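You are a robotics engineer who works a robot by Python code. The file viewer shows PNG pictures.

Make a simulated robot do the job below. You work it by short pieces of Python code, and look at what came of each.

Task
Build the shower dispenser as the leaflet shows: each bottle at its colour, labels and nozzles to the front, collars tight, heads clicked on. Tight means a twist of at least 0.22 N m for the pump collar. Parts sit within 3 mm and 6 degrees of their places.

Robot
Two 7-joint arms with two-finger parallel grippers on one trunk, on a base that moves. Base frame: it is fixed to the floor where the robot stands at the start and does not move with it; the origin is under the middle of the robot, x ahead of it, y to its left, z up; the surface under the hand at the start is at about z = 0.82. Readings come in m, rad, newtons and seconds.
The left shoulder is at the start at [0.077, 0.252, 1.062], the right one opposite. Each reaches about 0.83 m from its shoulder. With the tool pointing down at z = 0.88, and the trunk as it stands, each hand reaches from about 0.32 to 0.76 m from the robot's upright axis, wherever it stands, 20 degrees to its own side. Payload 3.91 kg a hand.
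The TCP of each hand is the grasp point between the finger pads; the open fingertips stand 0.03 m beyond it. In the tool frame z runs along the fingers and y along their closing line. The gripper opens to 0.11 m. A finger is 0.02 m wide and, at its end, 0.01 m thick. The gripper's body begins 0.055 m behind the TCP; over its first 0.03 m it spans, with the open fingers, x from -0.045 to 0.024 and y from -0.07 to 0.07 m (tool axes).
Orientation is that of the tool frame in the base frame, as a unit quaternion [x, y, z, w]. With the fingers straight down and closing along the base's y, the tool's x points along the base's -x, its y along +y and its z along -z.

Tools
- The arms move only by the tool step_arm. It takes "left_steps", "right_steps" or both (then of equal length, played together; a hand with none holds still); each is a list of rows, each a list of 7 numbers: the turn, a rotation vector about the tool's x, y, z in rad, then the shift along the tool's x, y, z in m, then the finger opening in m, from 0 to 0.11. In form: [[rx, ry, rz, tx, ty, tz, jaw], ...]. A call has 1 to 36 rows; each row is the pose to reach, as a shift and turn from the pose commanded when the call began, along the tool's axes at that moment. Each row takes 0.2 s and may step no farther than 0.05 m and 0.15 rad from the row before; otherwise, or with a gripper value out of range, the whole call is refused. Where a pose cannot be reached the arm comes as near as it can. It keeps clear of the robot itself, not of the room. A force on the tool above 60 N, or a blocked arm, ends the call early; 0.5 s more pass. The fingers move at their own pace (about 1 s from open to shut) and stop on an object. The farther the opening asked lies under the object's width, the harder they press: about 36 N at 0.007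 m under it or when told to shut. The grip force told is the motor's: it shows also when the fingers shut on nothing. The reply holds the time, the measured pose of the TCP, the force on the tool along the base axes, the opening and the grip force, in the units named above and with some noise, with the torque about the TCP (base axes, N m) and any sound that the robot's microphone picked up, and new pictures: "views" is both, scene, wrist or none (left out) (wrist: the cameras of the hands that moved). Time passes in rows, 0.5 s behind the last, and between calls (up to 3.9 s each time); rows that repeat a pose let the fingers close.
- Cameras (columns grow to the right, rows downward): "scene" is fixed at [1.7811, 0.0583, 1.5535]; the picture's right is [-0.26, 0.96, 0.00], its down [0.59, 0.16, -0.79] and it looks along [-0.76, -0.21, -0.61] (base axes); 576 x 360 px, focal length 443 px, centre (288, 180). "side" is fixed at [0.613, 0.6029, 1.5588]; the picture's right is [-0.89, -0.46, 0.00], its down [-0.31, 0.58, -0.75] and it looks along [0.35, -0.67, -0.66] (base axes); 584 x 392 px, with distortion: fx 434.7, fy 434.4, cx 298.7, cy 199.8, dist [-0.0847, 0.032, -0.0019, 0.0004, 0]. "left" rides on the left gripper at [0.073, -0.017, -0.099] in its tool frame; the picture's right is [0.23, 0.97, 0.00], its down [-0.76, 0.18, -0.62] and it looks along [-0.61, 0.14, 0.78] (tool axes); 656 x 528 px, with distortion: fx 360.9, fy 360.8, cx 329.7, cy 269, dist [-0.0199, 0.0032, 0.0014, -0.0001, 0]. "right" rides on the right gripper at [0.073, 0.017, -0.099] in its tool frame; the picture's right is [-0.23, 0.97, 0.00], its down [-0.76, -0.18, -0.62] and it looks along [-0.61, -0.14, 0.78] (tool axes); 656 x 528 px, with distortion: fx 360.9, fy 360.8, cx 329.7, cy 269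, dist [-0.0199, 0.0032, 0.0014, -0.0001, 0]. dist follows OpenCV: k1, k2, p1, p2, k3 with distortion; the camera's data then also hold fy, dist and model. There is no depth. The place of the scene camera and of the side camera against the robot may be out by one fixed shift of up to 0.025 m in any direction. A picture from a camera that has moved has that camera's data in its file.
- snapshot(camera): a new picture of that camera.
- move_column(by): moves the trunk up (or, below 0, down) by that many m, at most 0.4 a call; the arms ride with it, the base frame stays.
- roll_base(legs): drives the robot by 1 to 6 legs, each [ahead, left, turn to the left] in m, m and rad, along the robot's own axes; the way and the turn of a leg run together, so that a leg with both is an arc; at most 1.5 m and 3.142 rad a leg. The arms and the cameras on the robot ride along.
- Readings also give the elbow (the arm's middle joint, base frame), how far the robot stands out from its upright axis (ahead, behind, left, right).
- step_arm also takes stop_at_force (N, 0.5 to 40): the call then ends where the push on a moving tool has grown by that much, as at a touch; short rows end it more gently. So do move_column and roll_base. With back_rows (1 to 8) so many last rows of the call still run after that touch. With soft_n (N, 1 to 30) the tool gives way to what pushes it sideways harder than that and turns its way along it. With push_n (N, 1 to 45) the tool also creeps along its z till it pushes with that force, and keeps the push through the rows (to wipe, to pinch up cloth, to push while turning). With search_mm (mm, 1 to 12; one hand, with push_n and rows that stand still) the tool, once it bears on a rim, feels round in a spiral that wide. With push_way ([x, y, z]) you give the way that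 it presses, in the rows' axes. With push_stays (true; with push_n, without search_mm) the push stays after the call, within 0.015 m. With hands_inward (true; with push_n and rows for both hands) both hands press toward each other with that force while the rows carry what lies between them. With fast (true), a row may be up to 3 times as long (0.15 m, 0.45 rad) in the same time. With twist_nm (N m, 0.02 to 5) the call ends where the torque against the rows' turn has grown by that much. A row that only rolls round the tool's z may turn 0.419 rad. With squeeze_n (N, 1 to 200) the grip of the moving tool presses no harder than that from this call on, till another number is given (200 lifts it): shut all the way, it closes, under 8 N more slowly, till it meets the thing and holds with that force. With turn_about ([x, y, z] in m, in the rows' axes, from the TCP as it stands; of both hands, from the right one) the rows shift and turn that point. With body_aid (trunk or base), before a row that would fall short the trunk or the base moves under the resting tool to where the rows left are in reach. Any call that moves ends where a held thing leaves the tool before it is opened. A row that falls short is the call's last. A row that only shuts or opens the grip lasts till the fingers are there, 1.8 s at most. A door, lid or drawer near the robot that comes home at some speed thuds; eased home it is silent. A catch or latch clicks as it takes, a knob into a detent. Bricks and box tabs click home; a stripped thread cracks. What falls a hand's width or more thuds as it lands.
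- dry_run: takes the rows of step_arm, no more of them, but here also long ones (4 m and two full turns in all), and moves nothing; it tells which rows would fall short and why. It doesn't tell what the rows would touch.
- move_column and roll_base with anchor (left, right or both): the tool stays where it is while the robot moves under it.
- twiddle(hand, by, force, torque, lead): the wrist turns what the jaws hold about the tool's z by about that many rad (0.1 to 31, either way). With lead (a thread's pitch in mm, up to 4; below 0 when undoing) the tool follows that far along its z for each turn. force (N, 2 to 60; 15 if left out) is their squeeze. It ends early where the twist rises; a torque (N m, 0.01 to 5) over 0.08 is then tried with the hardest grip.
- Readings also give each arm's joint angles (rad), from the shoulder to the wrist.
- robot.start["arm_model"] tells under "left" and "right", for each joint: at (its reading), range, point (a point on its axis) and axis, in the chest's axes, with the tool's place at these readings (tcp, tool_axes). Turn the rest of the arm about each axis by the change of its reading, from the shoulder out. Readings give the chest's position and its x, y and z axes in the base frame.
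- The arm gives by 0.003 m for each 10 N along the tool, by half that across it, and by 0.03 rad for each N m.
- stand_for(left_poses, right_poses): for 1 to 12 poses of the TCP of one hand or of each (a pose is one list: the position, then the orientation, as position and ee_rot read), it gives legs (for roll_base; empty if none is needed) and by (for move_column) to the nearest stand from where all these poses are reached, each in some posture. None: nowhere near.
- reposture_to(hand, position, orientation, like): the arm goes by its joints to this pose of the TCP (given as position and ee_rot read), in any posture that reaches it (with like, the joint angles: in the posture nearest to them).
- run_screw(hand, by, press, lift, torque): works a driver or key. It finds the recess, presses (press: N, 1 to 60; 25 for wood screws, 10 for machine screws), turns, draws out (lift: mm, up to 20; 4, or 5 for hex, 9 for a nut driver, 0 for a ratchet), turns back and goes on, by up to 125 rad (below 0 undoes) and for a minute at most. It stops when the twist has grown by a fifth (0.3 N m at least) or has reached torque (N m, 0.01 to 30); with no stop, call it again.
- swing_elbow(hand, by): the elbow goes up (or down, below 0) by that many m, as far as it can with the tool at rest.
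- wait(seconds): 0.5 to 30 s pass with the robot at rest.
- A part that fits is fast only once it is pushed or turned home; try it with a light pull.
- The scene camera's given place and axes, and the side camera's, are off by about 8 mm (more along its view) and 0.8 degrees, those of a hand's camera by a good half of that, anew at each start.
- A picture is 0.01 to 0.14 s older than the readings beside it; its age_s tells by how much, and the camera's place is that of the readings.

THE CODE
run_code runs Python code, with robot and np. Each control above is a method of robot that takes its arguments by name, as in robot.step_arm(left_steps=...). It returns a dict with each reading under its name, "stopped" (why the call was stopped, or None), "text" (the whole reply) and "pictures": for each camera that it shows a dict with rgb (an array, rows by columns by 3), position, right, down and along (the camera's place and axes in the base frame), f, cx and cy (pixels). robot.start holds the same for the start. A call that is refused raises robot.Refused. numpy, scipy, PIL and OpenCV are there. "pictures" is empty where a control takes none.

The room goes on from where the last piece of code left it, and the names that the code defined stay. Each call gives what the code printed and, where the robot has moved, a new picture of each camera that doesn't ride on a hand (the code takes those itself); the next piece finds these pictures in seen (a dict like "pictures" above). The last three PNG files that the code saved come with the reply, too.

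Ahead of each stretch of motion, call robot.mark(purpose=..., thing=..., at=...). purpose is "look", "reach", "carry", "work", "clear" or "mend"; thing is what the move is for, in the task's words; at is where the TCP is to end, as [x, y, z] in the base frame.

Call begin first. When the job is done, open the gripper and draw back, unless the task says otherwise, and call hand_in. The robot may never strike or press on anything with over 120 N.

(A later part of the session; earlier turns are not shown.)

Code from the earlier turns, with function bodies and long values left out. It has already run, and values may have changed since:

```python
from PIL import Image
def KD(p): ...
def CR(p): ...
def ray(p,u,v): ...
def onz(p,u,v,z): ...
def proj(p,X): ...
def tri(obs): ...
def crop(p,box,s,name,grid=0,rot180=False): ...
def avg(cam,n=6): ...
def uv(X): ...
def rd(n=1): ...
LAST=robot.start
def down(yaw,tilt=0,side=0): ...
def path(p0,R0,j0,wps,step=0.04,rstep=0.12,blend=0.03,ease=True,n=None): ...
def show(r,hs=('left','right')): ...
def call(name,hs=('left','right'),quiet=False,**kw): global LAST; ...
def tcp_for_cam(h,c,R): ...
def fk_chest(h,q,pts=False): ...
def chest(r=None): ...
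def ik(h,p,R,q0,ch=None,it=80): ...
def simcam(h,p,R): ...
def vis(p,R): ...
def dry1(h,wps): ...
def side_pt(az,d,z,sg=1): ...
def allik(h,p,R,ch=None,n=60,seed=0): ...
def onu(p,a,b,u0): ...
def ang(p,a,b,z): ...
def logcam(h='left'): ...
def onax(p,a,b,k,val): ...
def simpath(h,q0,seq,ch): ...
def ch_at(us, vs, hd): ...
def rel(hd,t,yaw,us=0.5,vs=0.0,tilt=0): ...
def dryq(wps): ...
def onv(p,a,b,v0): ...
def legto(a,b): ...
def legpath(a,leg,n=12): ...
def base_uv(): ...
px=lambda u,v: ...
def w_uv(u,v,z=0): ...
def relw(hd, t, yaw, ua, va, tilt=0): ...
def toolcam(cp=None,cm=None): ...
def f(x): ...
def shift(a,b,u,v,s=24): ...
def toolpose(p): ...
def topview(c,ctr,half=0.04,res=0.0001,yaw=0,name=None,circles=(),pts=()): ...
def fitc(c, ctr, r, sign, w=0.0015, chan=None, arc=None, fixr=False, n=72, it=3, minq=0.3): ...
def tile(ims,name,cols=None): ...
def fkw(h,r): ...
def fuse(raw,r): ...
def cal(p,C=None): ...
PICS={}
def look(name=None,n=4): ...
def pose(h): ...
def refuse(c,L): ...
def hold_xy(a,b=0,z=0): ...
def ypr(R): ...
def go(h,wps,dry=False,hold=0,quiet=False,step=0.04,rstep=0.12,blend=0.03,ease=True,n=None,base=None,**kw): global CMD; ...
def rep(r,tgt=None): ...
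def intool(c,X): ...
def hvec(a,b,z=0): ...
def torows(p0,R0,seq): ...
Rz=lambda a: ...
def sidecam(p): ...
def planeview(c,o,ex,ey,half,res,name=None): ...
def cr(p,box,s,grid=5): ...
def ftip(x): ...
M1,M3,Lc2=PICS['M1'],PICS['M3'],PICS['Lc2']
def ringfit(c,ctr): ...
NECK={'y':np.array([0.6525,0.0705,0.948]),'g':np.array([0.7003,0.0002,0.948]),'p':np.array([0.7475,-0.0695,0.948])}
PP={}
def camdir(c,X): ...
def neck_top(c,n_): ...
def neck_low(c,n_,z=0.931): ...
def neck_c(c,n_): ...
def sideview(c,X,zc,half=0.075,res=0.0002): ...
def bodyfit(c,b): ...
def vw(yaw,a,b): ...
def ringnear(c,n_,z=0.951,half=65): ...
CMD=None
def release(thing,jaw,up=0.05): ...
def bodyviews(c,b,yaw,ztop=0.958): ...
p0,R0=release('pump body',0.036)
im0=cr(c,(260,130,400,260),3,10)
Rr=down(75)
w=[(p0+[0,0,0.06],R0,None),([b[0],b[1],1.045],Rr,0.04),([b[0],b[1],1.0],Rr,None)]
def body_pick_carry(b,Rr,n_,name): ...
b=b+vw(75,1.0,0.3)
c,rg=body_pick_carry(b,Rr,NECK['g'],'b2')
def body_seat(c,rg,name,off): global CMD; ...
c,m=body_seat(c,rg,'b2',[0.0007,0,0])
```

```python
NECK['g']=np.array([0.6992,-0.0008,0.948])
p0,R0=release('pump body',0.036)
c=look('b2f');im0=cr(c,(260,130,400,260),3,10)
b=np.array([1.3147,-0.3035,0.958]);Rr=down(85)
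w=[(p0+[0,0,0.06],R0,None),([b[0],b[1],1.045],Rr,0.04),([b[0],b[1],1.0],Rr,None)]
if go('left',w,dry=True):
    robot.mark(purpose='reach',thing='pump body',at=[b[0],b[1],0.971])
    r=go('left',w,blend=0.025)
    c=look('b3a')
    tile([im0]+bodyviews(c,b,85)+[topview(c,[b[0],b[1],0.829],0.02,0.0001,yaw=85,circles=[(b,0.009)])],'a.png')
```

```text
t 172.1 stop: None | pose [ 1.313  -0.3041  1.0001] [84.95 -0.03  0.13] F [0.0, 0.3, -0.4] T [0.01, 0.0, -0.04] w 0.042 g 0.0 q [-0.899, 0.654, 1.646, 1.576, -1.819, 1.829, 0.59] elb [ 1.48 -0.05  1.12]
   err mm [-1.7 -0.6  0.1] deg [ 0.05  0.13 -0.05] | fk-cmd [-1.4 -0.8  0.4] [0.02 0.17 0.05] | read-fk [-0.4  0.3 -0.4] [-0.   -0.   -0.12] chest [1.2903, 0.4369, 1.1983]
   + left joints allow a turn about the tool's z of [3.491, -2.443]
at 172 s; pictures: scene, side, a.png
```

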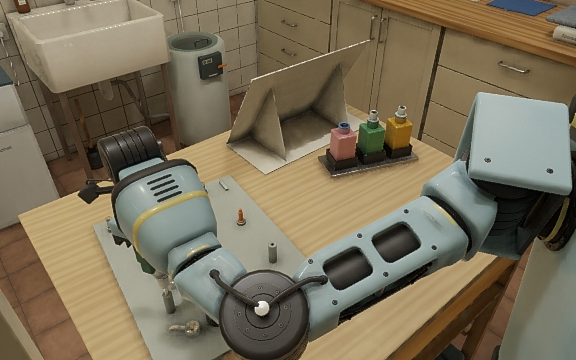

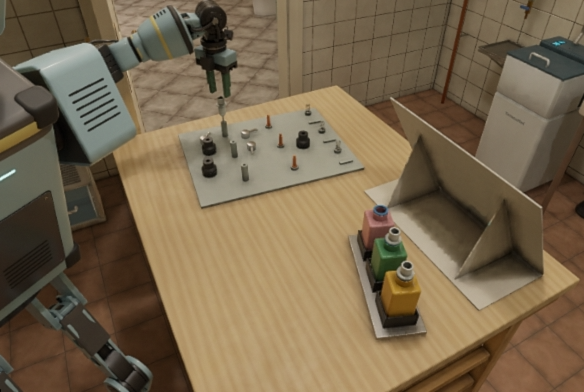

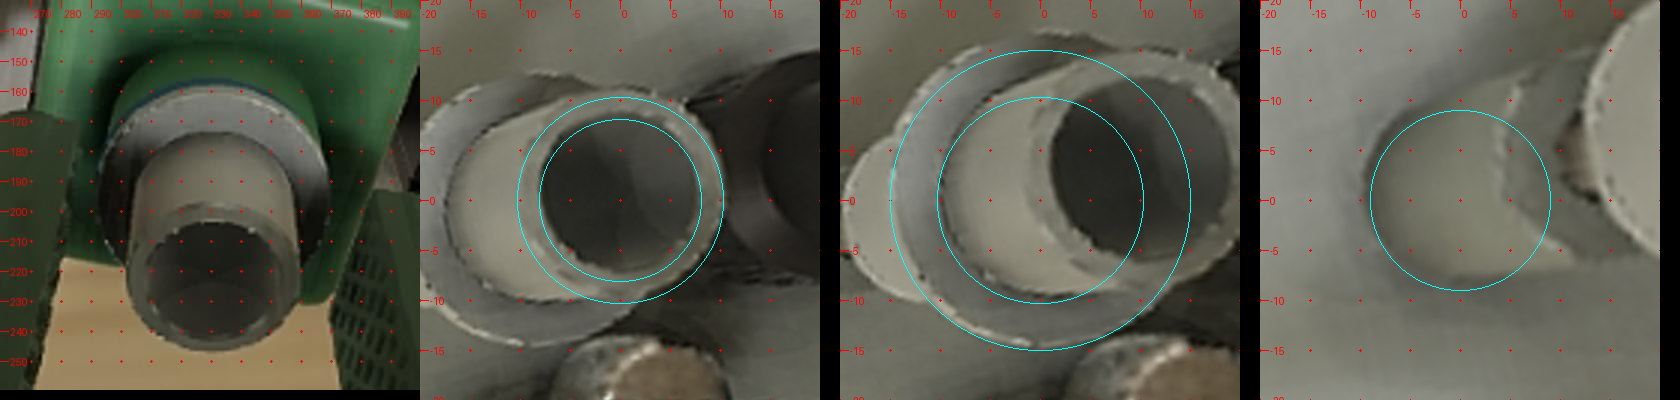

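```python
b=b+vw(85,0.1,0.9)
c,rg=body_pick_carry(b,Rr,NECK['p'],'b3')
```

```text
t 175.0 stop: None | pose [ 1.3143 -0.3033  0.9713] [84.96  0.01  0.1 ] F [-1.3, -0.2, -0.5] T [0.02, 0.01, 0.01] w 0.0199 g 9.8 q [-0.867, 0.634, 1.573, 1.576, -1.847, 1.772, 0.583] elb [ 1.48 -0.05  1.11]
   err mm [ 0.1 -0.   0. ] deg [-0. -0.  0.] | fk-cmd [-1.6 -0.8  0.3] [ 0.02  0.22 -0.  ] | read-fk [0.6 0.2 0.2] [ 0.04  0.07 -0.12] chest [1.2903, 0.4369, 1.1983]
   + left_mean force [0.02, 0.02, -0.28]
   + left joints allow a turn about the tool's z of [3.491, -2.443]
t 179.4 stop: None | pose [ 0.7456 -0.0703  1.1093] [34.27 -0.22 -0.01] F [0.5, -1.0, 0.0] T [-0.02, -0.01, -0.01] w 0.0199 g 9.9 q [-0.812, 2.135, 1.244, 1.058, -1.393, 1.686, 0.684] elb [ 1.05 -0.07  1.26]
   err mm [-2.4 -0.2 -2.7] deg [ 0.12 -0.18  0.27] | fk-cmd [-2.3 -0.6  0.5] [0.16 0.03 0.19] | read-fk [-0.7  0.3 -0.2] [-0.04 -0.01 -0.05] chest [1.2903, 0.437, 1.1984]
   + left joints allow a turn about the tool's z of [3.665, -2.269]
ring (array([ 0.7474, -0.0716,  0.951 ]), np.float64(0.01553190018908731), np.float64(0.011062106126636608)) [ 0.0018 -0.0014 -0.1583]
at 179 s; pictures: scene, side, a.png
```

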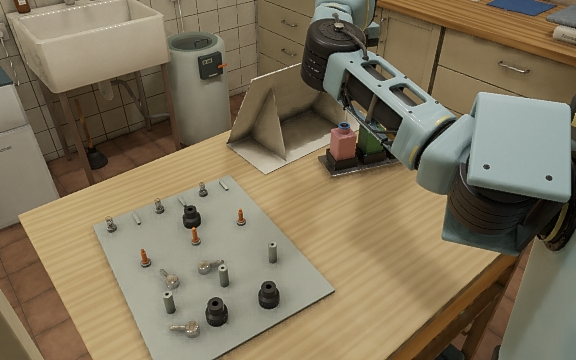

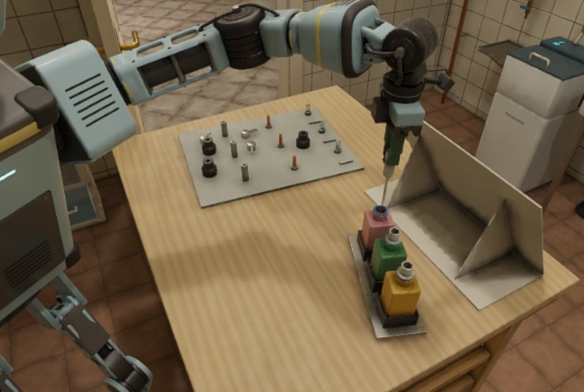

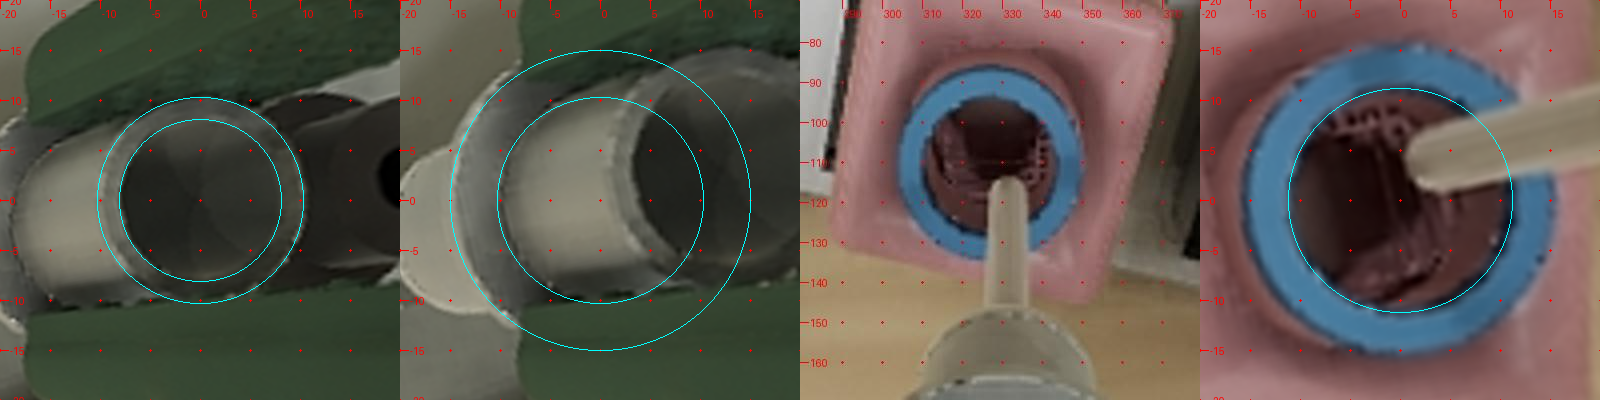

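```python
c,m=body_seat(c,rg,'b3',[0.0002,0.0002,0])
```

```text
t 181.0 stop: None | pose [ 0.7498 -0.0713  1.0325] [33.73 -0.16 -0.01] F [0.5, 0.4, 0.5] T [0.01, -0.02, 0.02] w 0.0199 g 9.9 q [-0.909, 2.086, 1.178, 1.145, -1.382, 1.515, 0.703] elb [ 1.06 -0.08  1.24]
   err mm [ 2.1  0.4 -1.5] deg [ 0.08 -0.13 -0.27] | fk-cmd [-0.6 -0.4 -0.5] [ 0.27 -0.09 -0.05] | read-fk [-0.2  1.4 -1.1] [-0.07  0.03 -0.  ] chest [1.2903, 0.4369, 1.1984]
   + left joints allow a turn about the tool's z of [3.665, -2.269]
(array([ 0.748 , -0.0707,  0.951 ]), array([ 0.7476, -0.0711,  0.951 ])) shift [-1.7141  0.2811]
t 184.4 stop: stopped in row 15 (left hand): the force on the tool changed by as much as was asked; the commanded pose now lies on the row's line, as far along as the tool got | pose [ 0.7484 -0.071   0.9866] [33.82  0.27  0.18] F [-0.2, 0.2, -0.5] T [0.01, -0.02, -0.01] w 0.0199 g 9.7 q [-0.979, 2.089, 1.136, 1.152, -1.372, 1.398, 0.707] elb [ 1.06 -0.08  1.22]
   err mm [ 0.3 -0.   6.1] deg [-0.    0.33 -0.18] | fk-cmd [-0.5  0.1  4.7] [ 0.18  0.27 -0.28] | read-fk [ 0.3 -0.1 -0.4] [0.08 0.01 0.06] chest [1.2904, 0.4369, 1.1984]
   + left joints allow a turn about the tool's z of [3.665, -2.269]
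   + stopped in row 15 (left hand) the force on the tool changed by as much as was asked; the commanded pose now lies on the row's line, as far along as the tool got
at 184 s; pictures: scene, side, a.png
```

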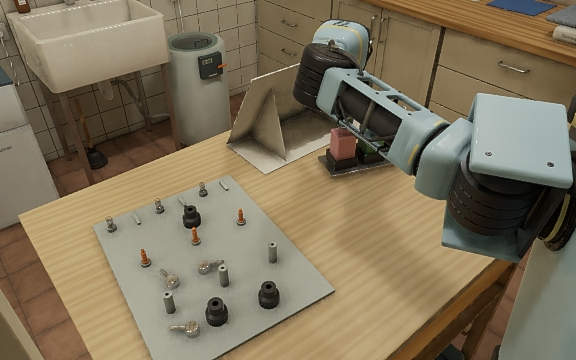

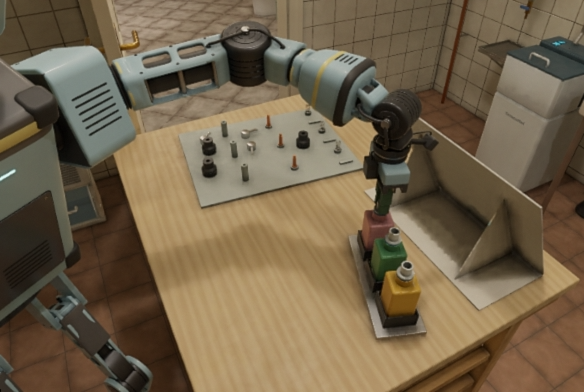

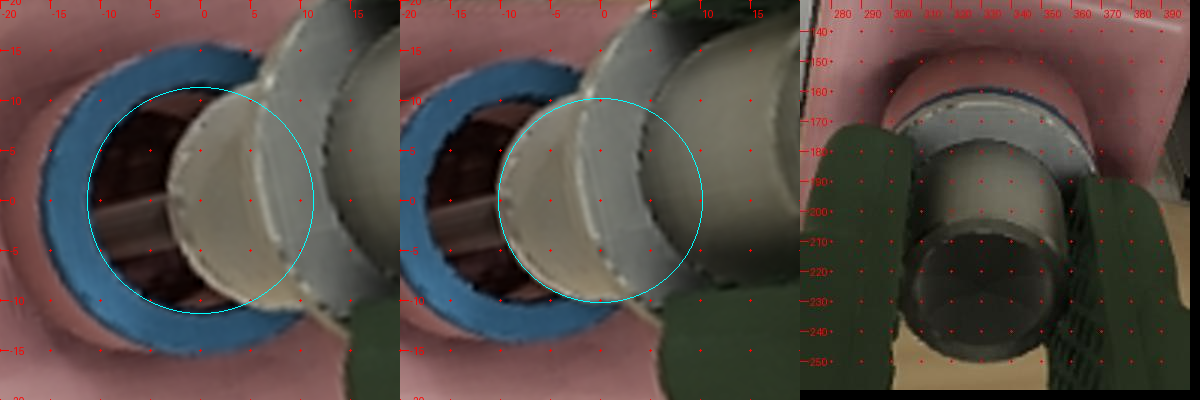

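```python
NECK['p']=np.array([0.7478,-0.0706,0.948])
RA,RB,PB,GB=PICS['ra1'],PICS['rb1'],PICS['pb1'],PICS['gb1']
O={'springA':[(RA,425,142.5),(RB,27,206)],'springC':[(RA,584,346),(PB,448,120)],'springB':[(GB,418.5,109),(PB,549,231)],'pistA':[(RB,176,116),(PICS['rb3'],4,257)]}
for n,o in O.items():
    X,e=tri(o);PP[n]=X;print(n,X,uv(X),e,np.linalg.norm(X[:2]-[1.2547,0.187]))
ims=[sideview(RA,PP['springC'],0.85,0.035,0.0001),sideview(PB,PP['springB'],0.85,0.035,0.0001),sideview(RB,PP['springA'],0.85,0.035,0.0001),sideview(PICS['rb3'],PP['pistA'],0.855,0.035,0.0001),sideview(M1,PP['pistB'],0.855,0.035,0.0001),sideview(PB,PP['pistB'],0.855,0.035,0.0001)]
tile(ims,'a.png',3)
tile([topview(RA,PP['springA'],0.015,0.00006),topview(PB,PP['springC'],0.015,0.00006),topview(GB,PP['springB'],0.015,0.00006)],'b.png')
```

```text
springA [ 1.145  -0.5375  0.8571] [0.8512 0.1801] [0.0002, 0.0002] 0.7327570578347553
springC [ 1.0618 -0.4611  0.8658] [0.7393 0.1954] [0.0005, 0.0005] 0.6762012009361712
springB [ 0.976  -0.3856  0.863 ] [0.6258 0.2085] [0.0001, 0.0001] 0.6368569625406552
pistA [ 1.2212 -0.4079  0.8697] [0.8399 0.33  ] [0.0001, 0.0001] 0.5958640122688058
at 184 s; pictures: a.png, b.png
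```

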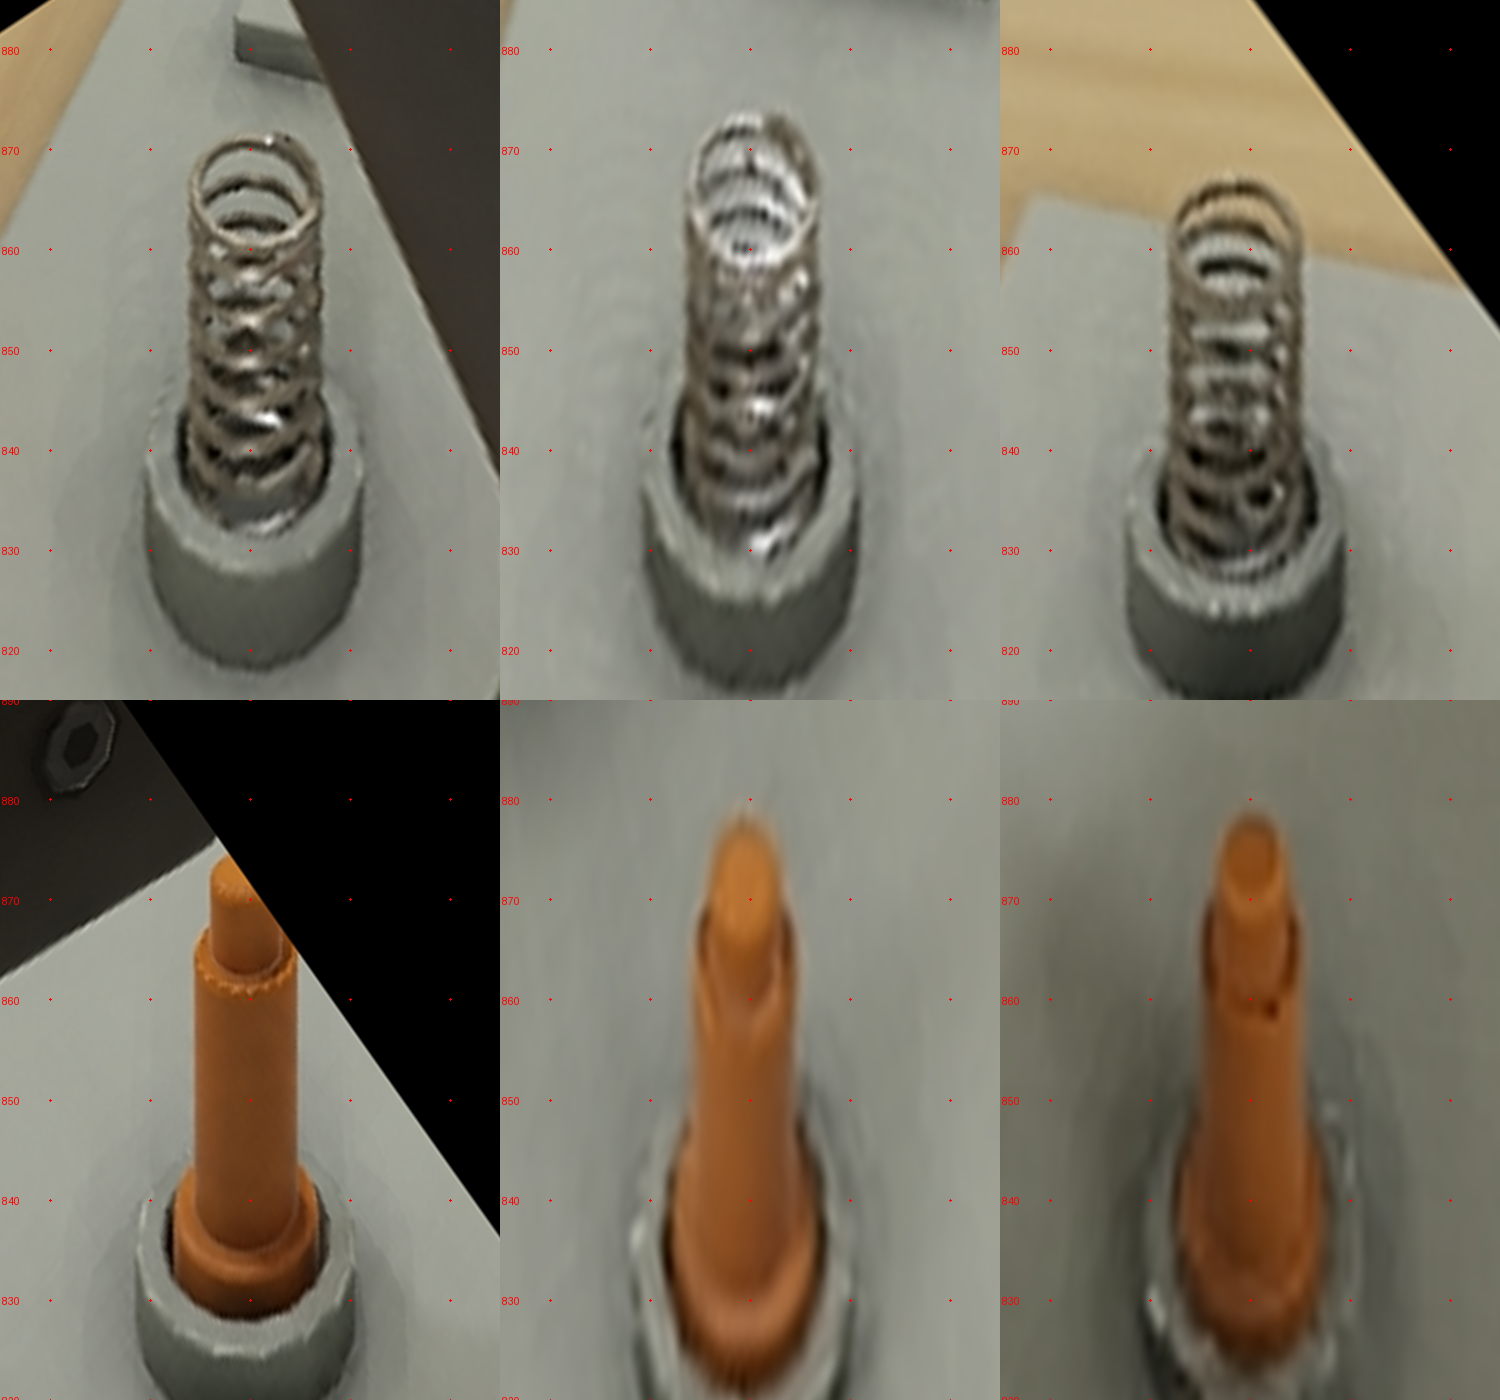

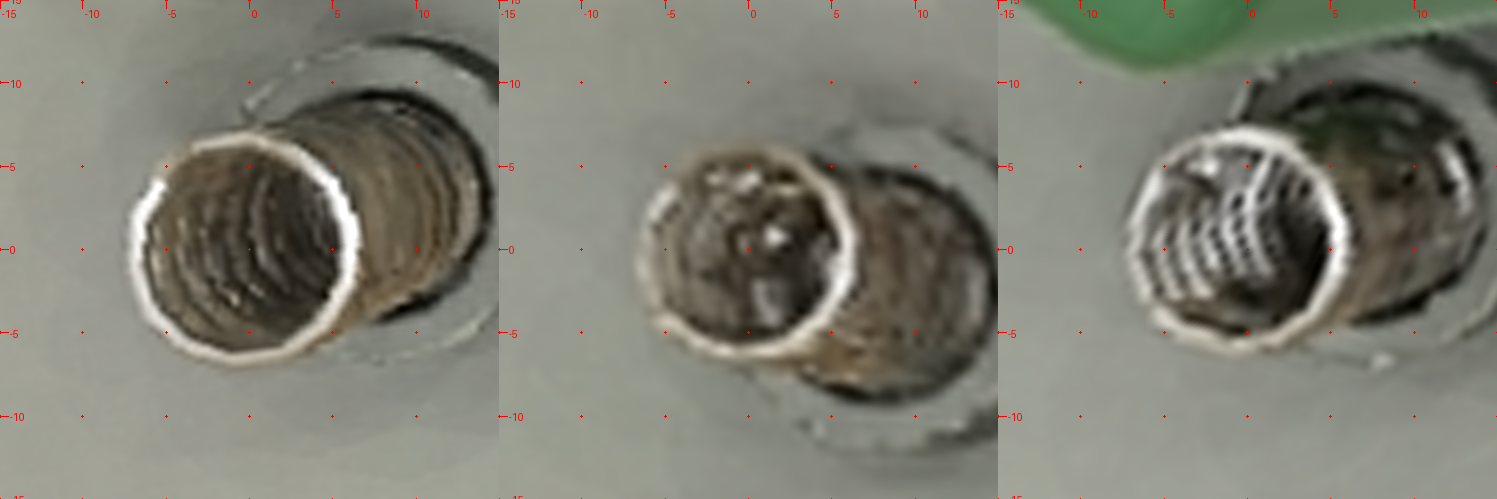

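```python
GP=np.array([-0.001,0,0.023]);ZS=0.864
def spring_hover(name,yaw,tilt,p0,R0,up=0.06):
    s_=PP[name].copy();s_[2]=ZS;Rr=down(yaw,-tilt);g=s_-[0,0,0.006]-Rr.apply(GP)
    w=[(p0+[0,0,up],R0,None),(w_uv(0.56,0.33,1.04),down((yaw+ypr(R0)[0])/2,-(tilt+ypr(R0)[1])/2),0.032),(g+[0,0.003,0.08],Rr,0.03),(g+[0,0,0.024],Rr,None)]
    if not go('left',w+[(g-[0,0,0.003],None,None)],dry=True): return
    robot.mark(purpose='reach',thing='spring',at=list(g))
    go('left',w,blend=0.03)
    c=look(name+'a')
    tile([Image.fromarray(c['rgb']).crop((200,100,460,330)),topview(c,s_,0.015,0.00006,yaw=yaw,circles=[(s_,0.0066)]),topview(c,[s_[0],s_[1],0.838],0.015,0.00006,yaw=yaw,circles=[(s_,0.0108)])],'a.png')
    return c,s_,Rr
p0,R0=release('pump body',0.036)
c=look('b3f');crop(c,(260,130,400,260),3,'b.png',10)
c,s_,Rr=spring_hover('springB',64,10,p0,R0)
```

```text
t 188.8 stop: None | pose [ 0.978  -0.3837  0.9054] [63.83  9.84 -0.22] F [0.0, -0.3, -0.2] T [-0.03, 0.01, -0.01] w 0.0306 g 0.1 q [-0.737, 1.621, 0.611, 0.824, -1.285, 1.079, 0.436] elb [ 1.19 -0.14  1.18]
   err mm [ 0.7 -0.8  0.6] deg [ 0.05 -0.27 -0.13] | fk-cmd [ 0.9 -1.2  0.7] [ 0.12 -0.26 -0.09] | read-fk [-0.7 -0.2 -0.6] [-0.08 -0.01 -0.15] chest [1.2902, 0.437, 1.1979]
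   + left joints allow a turn about the tool's z of [3.316, -2.443]
at 189 s; pictures: scene, side, b.png, a.png
```

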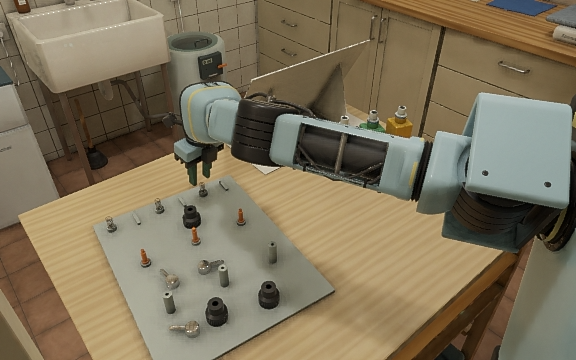

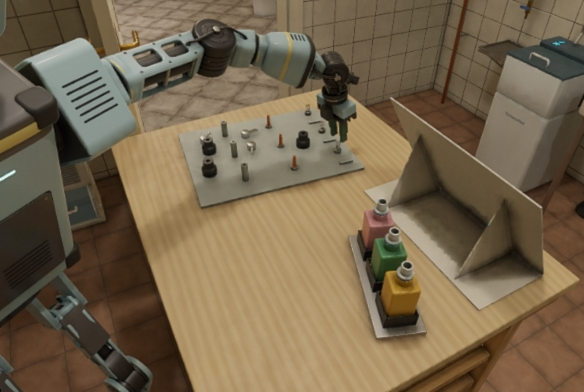

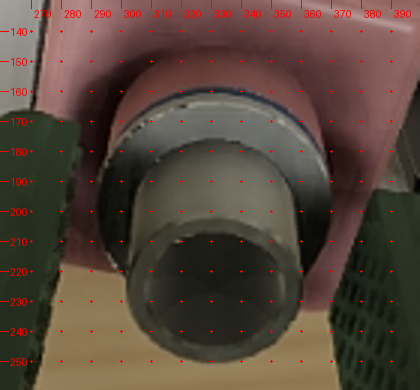

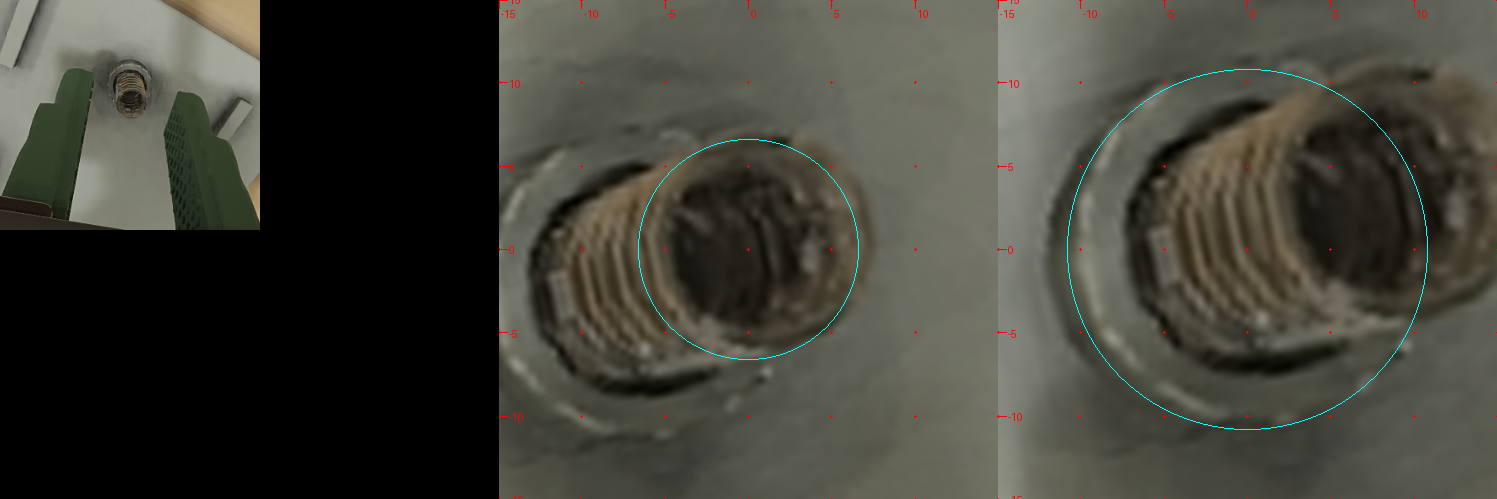

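```python
def spring_grip(s_,Rr,name):
    g=s_-[0,0,0.006]-Rr.apply(GP)
    go('left',[(g,Rr,0.026)],step=0.012,quiet=True)
    go('left',[(None,None,0.0)],squeeze_n=5)
    c=look(name+'b');yaw=ypr(Rr)[0];e=c['tcp']+c['R'].apply(GP)+[0,0,0.006];print('expected top',e)
    tile([cr(c,(280,160,380,260),5,10),topview(c,[e[0],e[1],ZS],0.015,0.00006,yaw=yaw,circles=[(e,0.0066)]),topview(c,[e[0],e[1],0.838],0.015,0.00006,yaw=yaw,circles=[(e,0.0108)])],'a.png')
    return c,e
s_=s_+vw(64,0.8,0.7)
c,e=spring_grip(s_,Rr,'springB')
```

```text
t 191.6 stop: None | pose [ 0.9769 -0.3808  0.8807] [63.94 10.21  0.12] F [0.3, 0.8, -0.3] T [0.02, -0.02, 0.0] w 0.0132 g 4.1 q [-0.846, 1.663, 0.557, 0.81, -1.136, 0.972, 0.414] elb [ 1.18 -0.14  1.18]
   err mm [ 0.3 -0.2 -0. ] deg [-0.04 -0.08  0.03] | fk-cmd [ 0.4 -0.5  0.8] [-0.07  0.05 -0.13] | read-fk [ 0.1  1.1 -0.5] [-0.01 -0.28 -0.15] chest [1.2902, 0.4369, 1.1979]
   + left_mean force [0.3, 0.1, -0.01]
   + left joints allow a turn about the tool's z of [3.316, -2.618]
expected top [ 0.9755 -0.3836  0.8639]
at 192 s; pictures: scene, side, a.png
```

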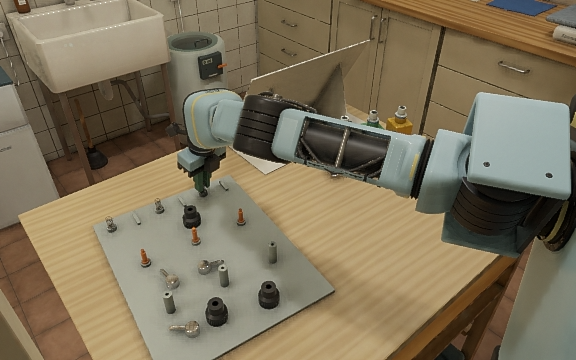

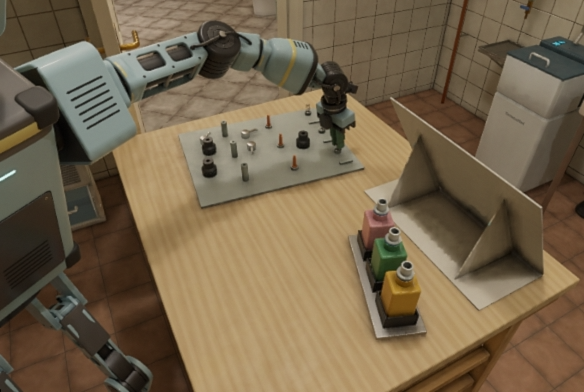

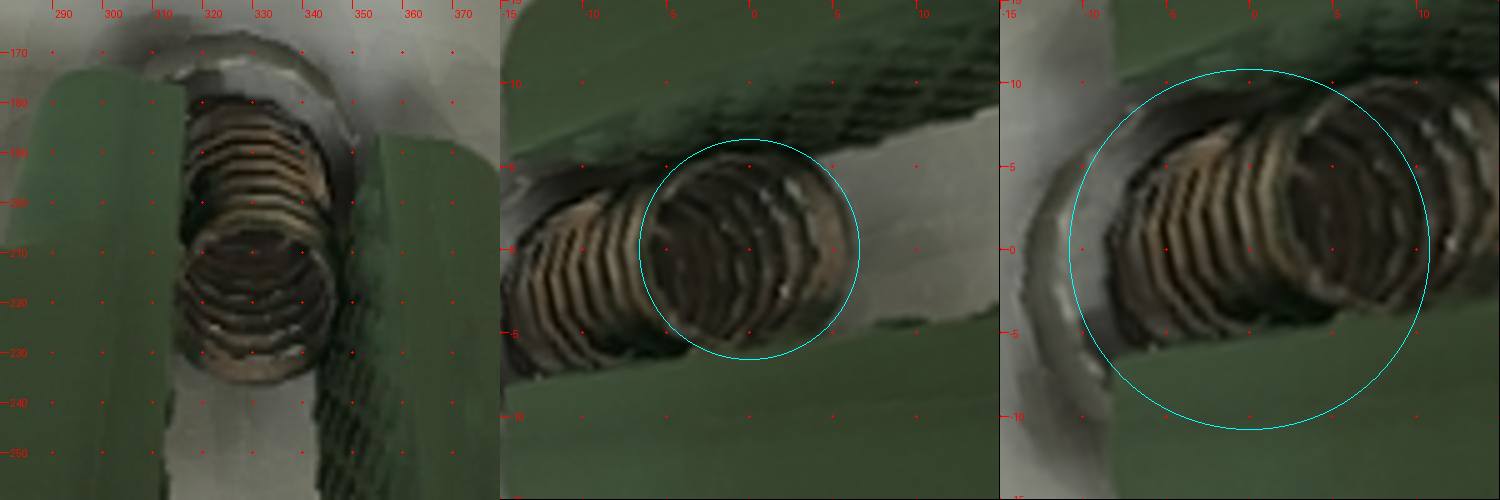

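```python
ZB=0.973
def carry_to_bore(c,bot,key,thing,name,yaw=34,hover=0.016,lift=0.06):
    BT=intool(c,bot);p0,R0=pose('left');R2=Rz(yaw-ypr(R0)[0])*R0
    n_=np.r_[NECK[key][:2],ZB];tg=n_-R2.apply(BT)
    zc=tg[2]+0.05
    w=[(p0+[0,0,lift],R0,None),(w_uv(0.54,0.36,zc),Rz((yaw-ypr(R0)[0])/2)*R0,None),(tg+[0,0,0.055],R2,None),(tg+[0,0,hover],R2,None)]
    if not go('left',w+[(tg-[0,0,0.02],None,None)],dry=True): return
    robot.mark(purpose='carry',thing=thing,at=list(tg-[0,0,0.015]))
    go('left',w,blend=0.025)
    c=look(name+'c');bt=c['tcp']+c['R'].apply(BT);print('bottom',bt,'bore',n_)
    tile([cr(c,(280,130,380,260),4,10),topview(c,n_,0.018,0.00007,yaw=yaw,circles=[(n_,0.0081),(n_,0.0103)]),topview(c,n_-[0,0,0.0205],0.018,0.00007,yaw=yaw,circles=[(n_,0.015),(n_,0.0103)]),topview(c,bt,0.018,0.00007,yaw=yaw,circles=[(bt,0.0066 if thing=='spring' else 0.0072)])],'a.png')
    return c,BT,R2,n_
bot=np.r_[(e+vw(64,-0.8,0))[:2],0.829]
c,BT,R2,n_=carry_to_bore(c,bot,'y','spring','springB')
```

```text
t 196.3 stop: None | pose [0.6527 0.0697 1.0408] [34.1  10.23  0.19] F [0.5, -0.1, -0.6] T [-0.03, -0.01, -0.02] w 0.0131 g 3.4 q [-0.899, 2.457, 1.086, 1.042, -1.367, 1.339, 0.958] elb [0.98 0.01 1.26]
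   err mm [-2.8 -1.   0.1] deg [0.05 0.06 0.09] | fk-cmd [ 0.3  0.4 -0.8] [-0.05 -0.06 -0.15] | read-fk [-1.2  0.   0.8] [0.08 0.09 0.04] chest [1.2904, 0.4373, 1.1947]
   + left joints allow a turn about the tool's z of [3.84, -2.094]
bottom [0.6494 0.0676 0.9891] bore [0.6523 0.0686 0.973 ]
at 196 s; pictures: scene, side
```

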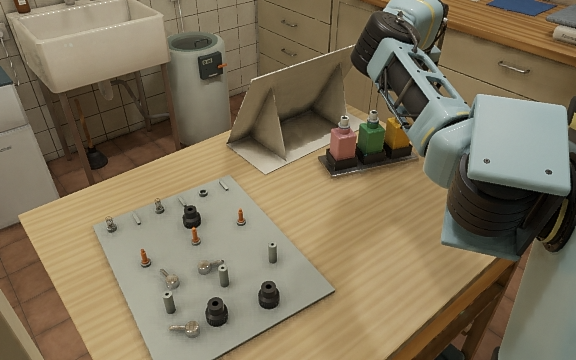

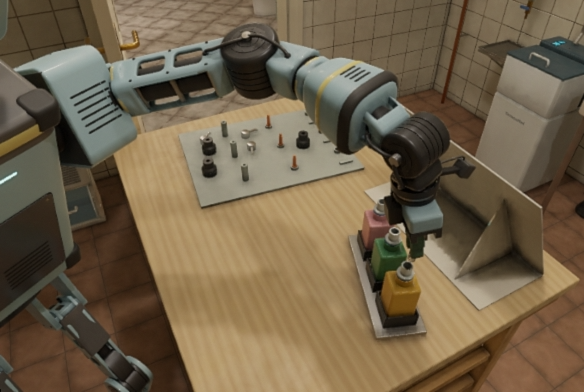

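View /workdir/runs/start0/a.png

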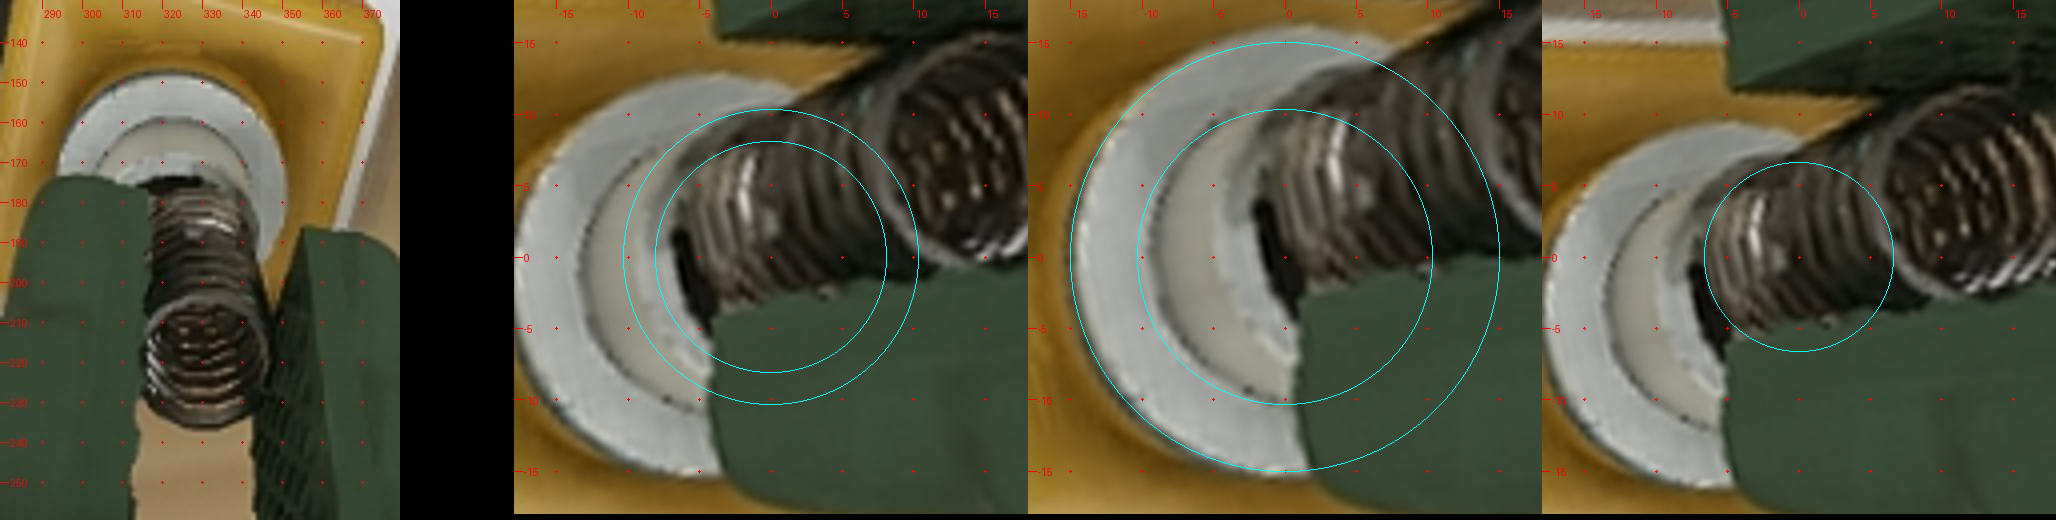

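```python
def flange(c,n_,a0=-110,a1=30):
    A=camdir(c,n_)
    o=fitc(c,[n_[0],n_[1],0.9505],0.0154,-1,chan=(0.3,0.3,0.4),w=0.003,arc=(A+180+a0,A+180+a1),fixr=True)
    return np.r_[o[0][:2],ZB],o[2]
print(flange(c,n_),n_+vw(34,1.1,0.4))
BT=BT+c['R'].inv().apply(vw(34,-0.4,0.3))
def boreviews(c,n_,BT,yaw,rb):
    bt=c['tcp']+c['R'].apply(BT)
    return [cr(c,(280,130,380,260),3,10),topview(c,n_,0.018,0.00008,yaw=yaw,circles=[(n_,0.0081),(n_,0.0103)]),topview(c,n_-[0,0,0.0215],0.018,0.00008,yaw=yaw,circles=[(n_,0.0154),(n_,0.0103)]),topview(c,bt,0.018,0.00008,yaw=yaw,circles=[(bt,rb)])]
n_=n_+vw(34,1.1,0.4)
tg=n_-R2.apply(BT)
r=go('left',[(tg+[0,0,0.009],R2,None),(tg+[0,0,0.003],R2,None)],step=0.005,blend=0.002)
c=look('springBd');f_=flange(c,n_);bt=c['tcp']+c['R'].apply(BT);print(f_,'bottom-bore mm',(bt-f_[0])*1000)
tile(boreviews(c,f_[0],BT,34,0.0066),'a.png')
```

```text
(array([0.6527, 0.0698, 0.973 ]), 0.14317816995932167) [0.653  0.0695 0.973 ]
t 197.6 stop: None | pose [0.6579 0.0708 1.0281] [34.13 10.23  0.23] F [1.3, -0.8, -0.2] T [-0.01, 0.01, 0.0] w 0.0131 g 4.0 q [-0.904, 2.44, 1.072, 1.086, -1.375, 1.311, 0.986] elb [0.98 0.01 1.25]
   err mm [ 1.1 -0.9  0.5] deg [0.08 0.09 0.11] | fk-cmd [ 1.1 -0.3  0.3] [ 0.06  0.09 -0.01] | read-fk [-0.8 -0.2 -0.6] [ 0.01  0.   -0.  ] chest [1.2904, 0.4371, 1.1947]
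   + left joints allow a turn about the tool's z of [3.84, -2.094]
(array([0.6528, 0.0698, 0.973 ]), 0.12428620222490905) bottom-bore mm [ 1.2747 -1.0042  3.4617]
at 198 s; pictures: scene, side, a.png
```

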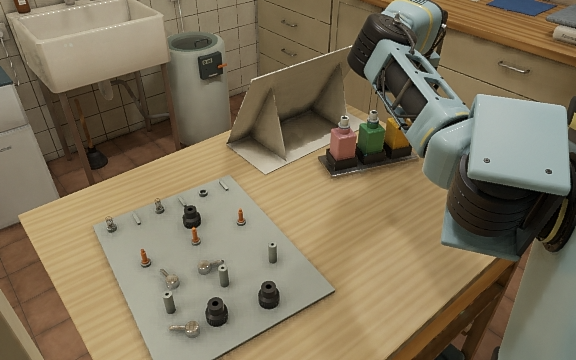

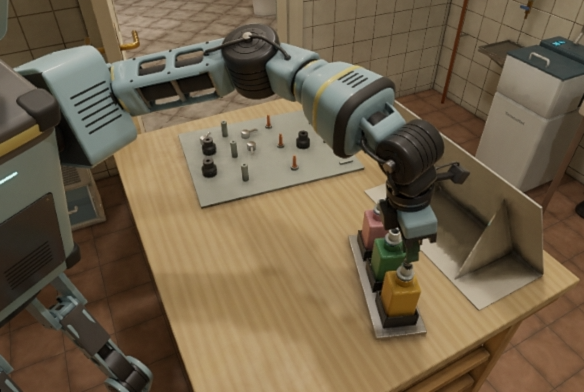

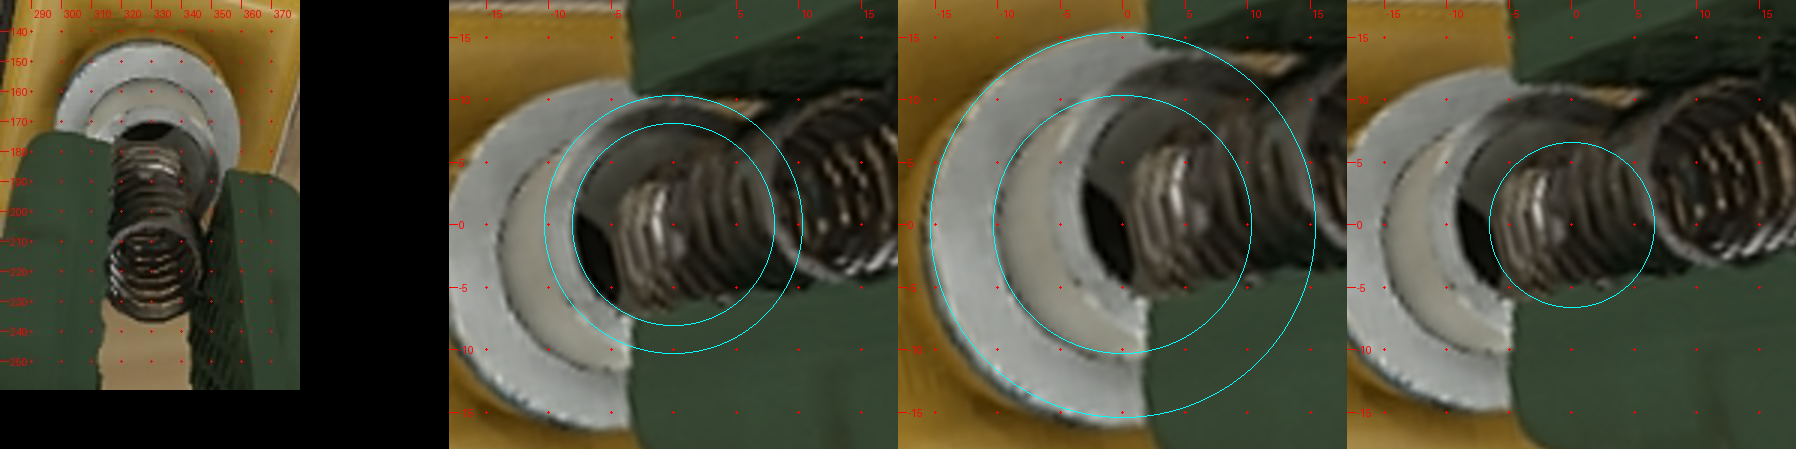

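```python
BT=BT+c['R'].inv().apply(vw(34,0.8,-0.3));n_=f_[0]
tg=n_-R2.apply(BT)
r=go('left',[(tg+[0.0003,0,0.0015],None,None)],step=0.002)
c=look('springBe');f_=flange(c,n_);bt=c['tcp']+c['R'].apply(BT);print(f_,'bottom-bore mm',(bt-f_[0])*1000)
tile(boreviews(c,f_[0],BT,34,0.0066),'a.png')
```

```text
t 198.6 stop: None | pose [0.6553 0.0718 1.0253] [34.17 10.23  0.24] F [-0.6, 0.3, 0.3] T [-0.01, 0.01, 0.02] w 0.0131 g 3.5 q [-0.913, 2.447, 1.072, 1.073, -1.374, 1.306, 0.983] elb [0.98 0.01 1.25]
   err mm [-0.7  0.1 -0.9] deg [ 0.   -0.    0.04] | fk-cmd [ 1.1 -1.  -1.1] [0.03 0.08 0.09] | read-fk [-2.6  0.1 -0.1] [ 0.08 -0.1  -0.11] chest [1.2905, 0.4371, 1.1947]
   + left joints allow a turn about the tool's z of [3.84, -2.094]
(array([0.652 , 0.0694, 0.973 ]), 0.18579097093569374) bottom-bore mm [0.3428 0.5028 0.6423]
at 199 s; pictures: scene, side, a.png
```

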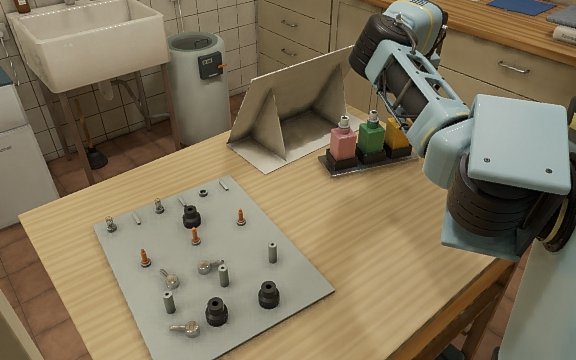

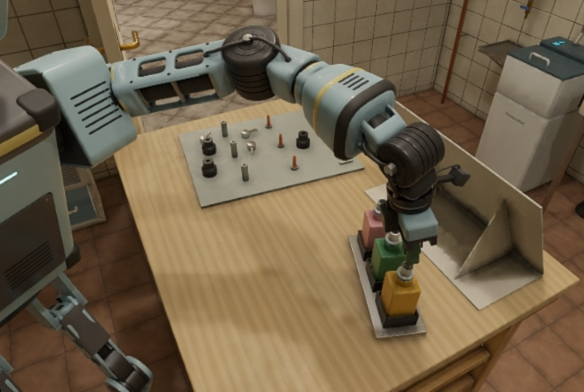

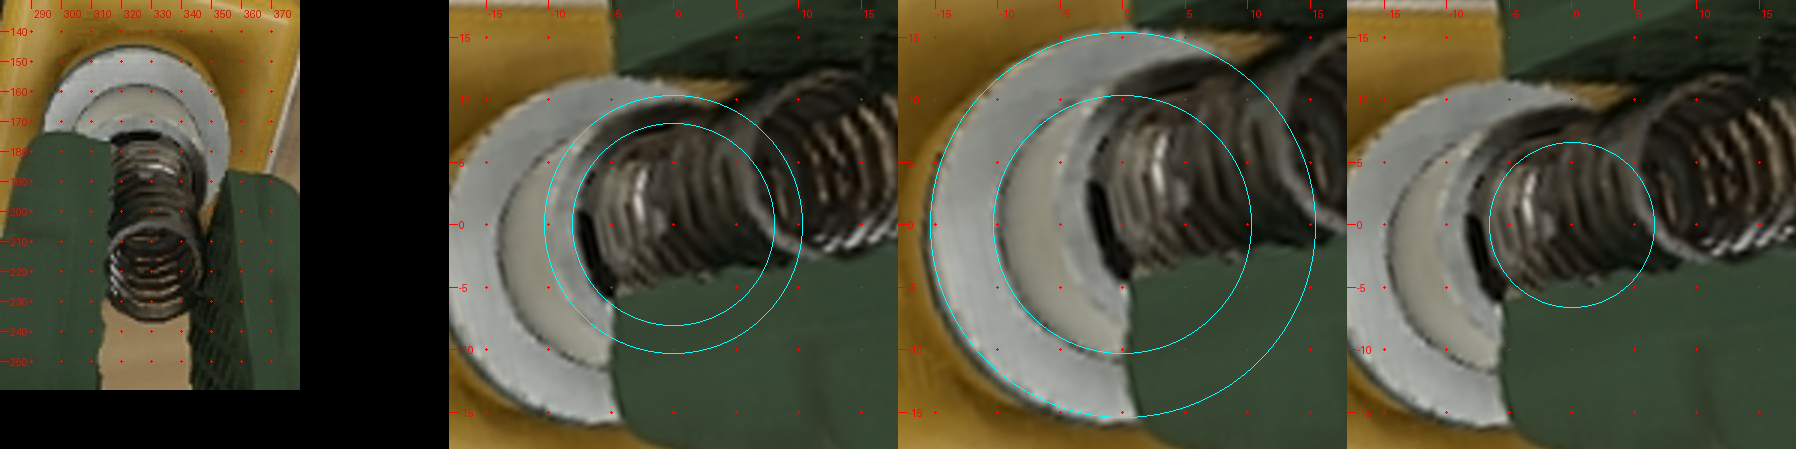

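```python
p0,R0=pose('left')
r=go('left',[(p0-[0.0002,0.0002,0.0165],None,None)],step=0.003,stop_at_force=2)
c=look('springBf');f_=flange(c,n_);bt=c['tcp']+c['R'].apply(BT);print(f_,'bottom-bore mm',(bt-f_[0])*1000)
tile(boreviews(c,f_[0],BT,34,0.0066),'a.png')
```

```text
t 200.4 stop: None | pose [0.6549 0.0713 1.009 ] [34.16 10.24  0.19] F [-0.9, 0.6, 0.5] T [-0.01, 0.01, -0.01] w 0.0131 g 4.1 q [-0.937, 2.45, 1.059, 1.072, -1.375, 1.274, 0.986] elb [0.98 0.01 1.25]
   err mm [-0.2 -0.3  0.2] deg [-0.05 -0.02  0.  ] | fk-cmd [ 0.8 -1.  -1.4] [-0.03  0.01  0.03] | read-fk [-2.1  0.2  0.7] [-0.01  0.04 -0.03] chest [1.2904, 0.4371, 1.1947]
   + left joints allow a turn about the tool's z of [3.84, -2.094]
(array([0.652 , 0.0698, 0.973 ]), 0.13373668805102476) bottom-bore mm [ -0.0326  -0.3472 -15.7055]
at 200 s; pictures: scene, side, a.png
```

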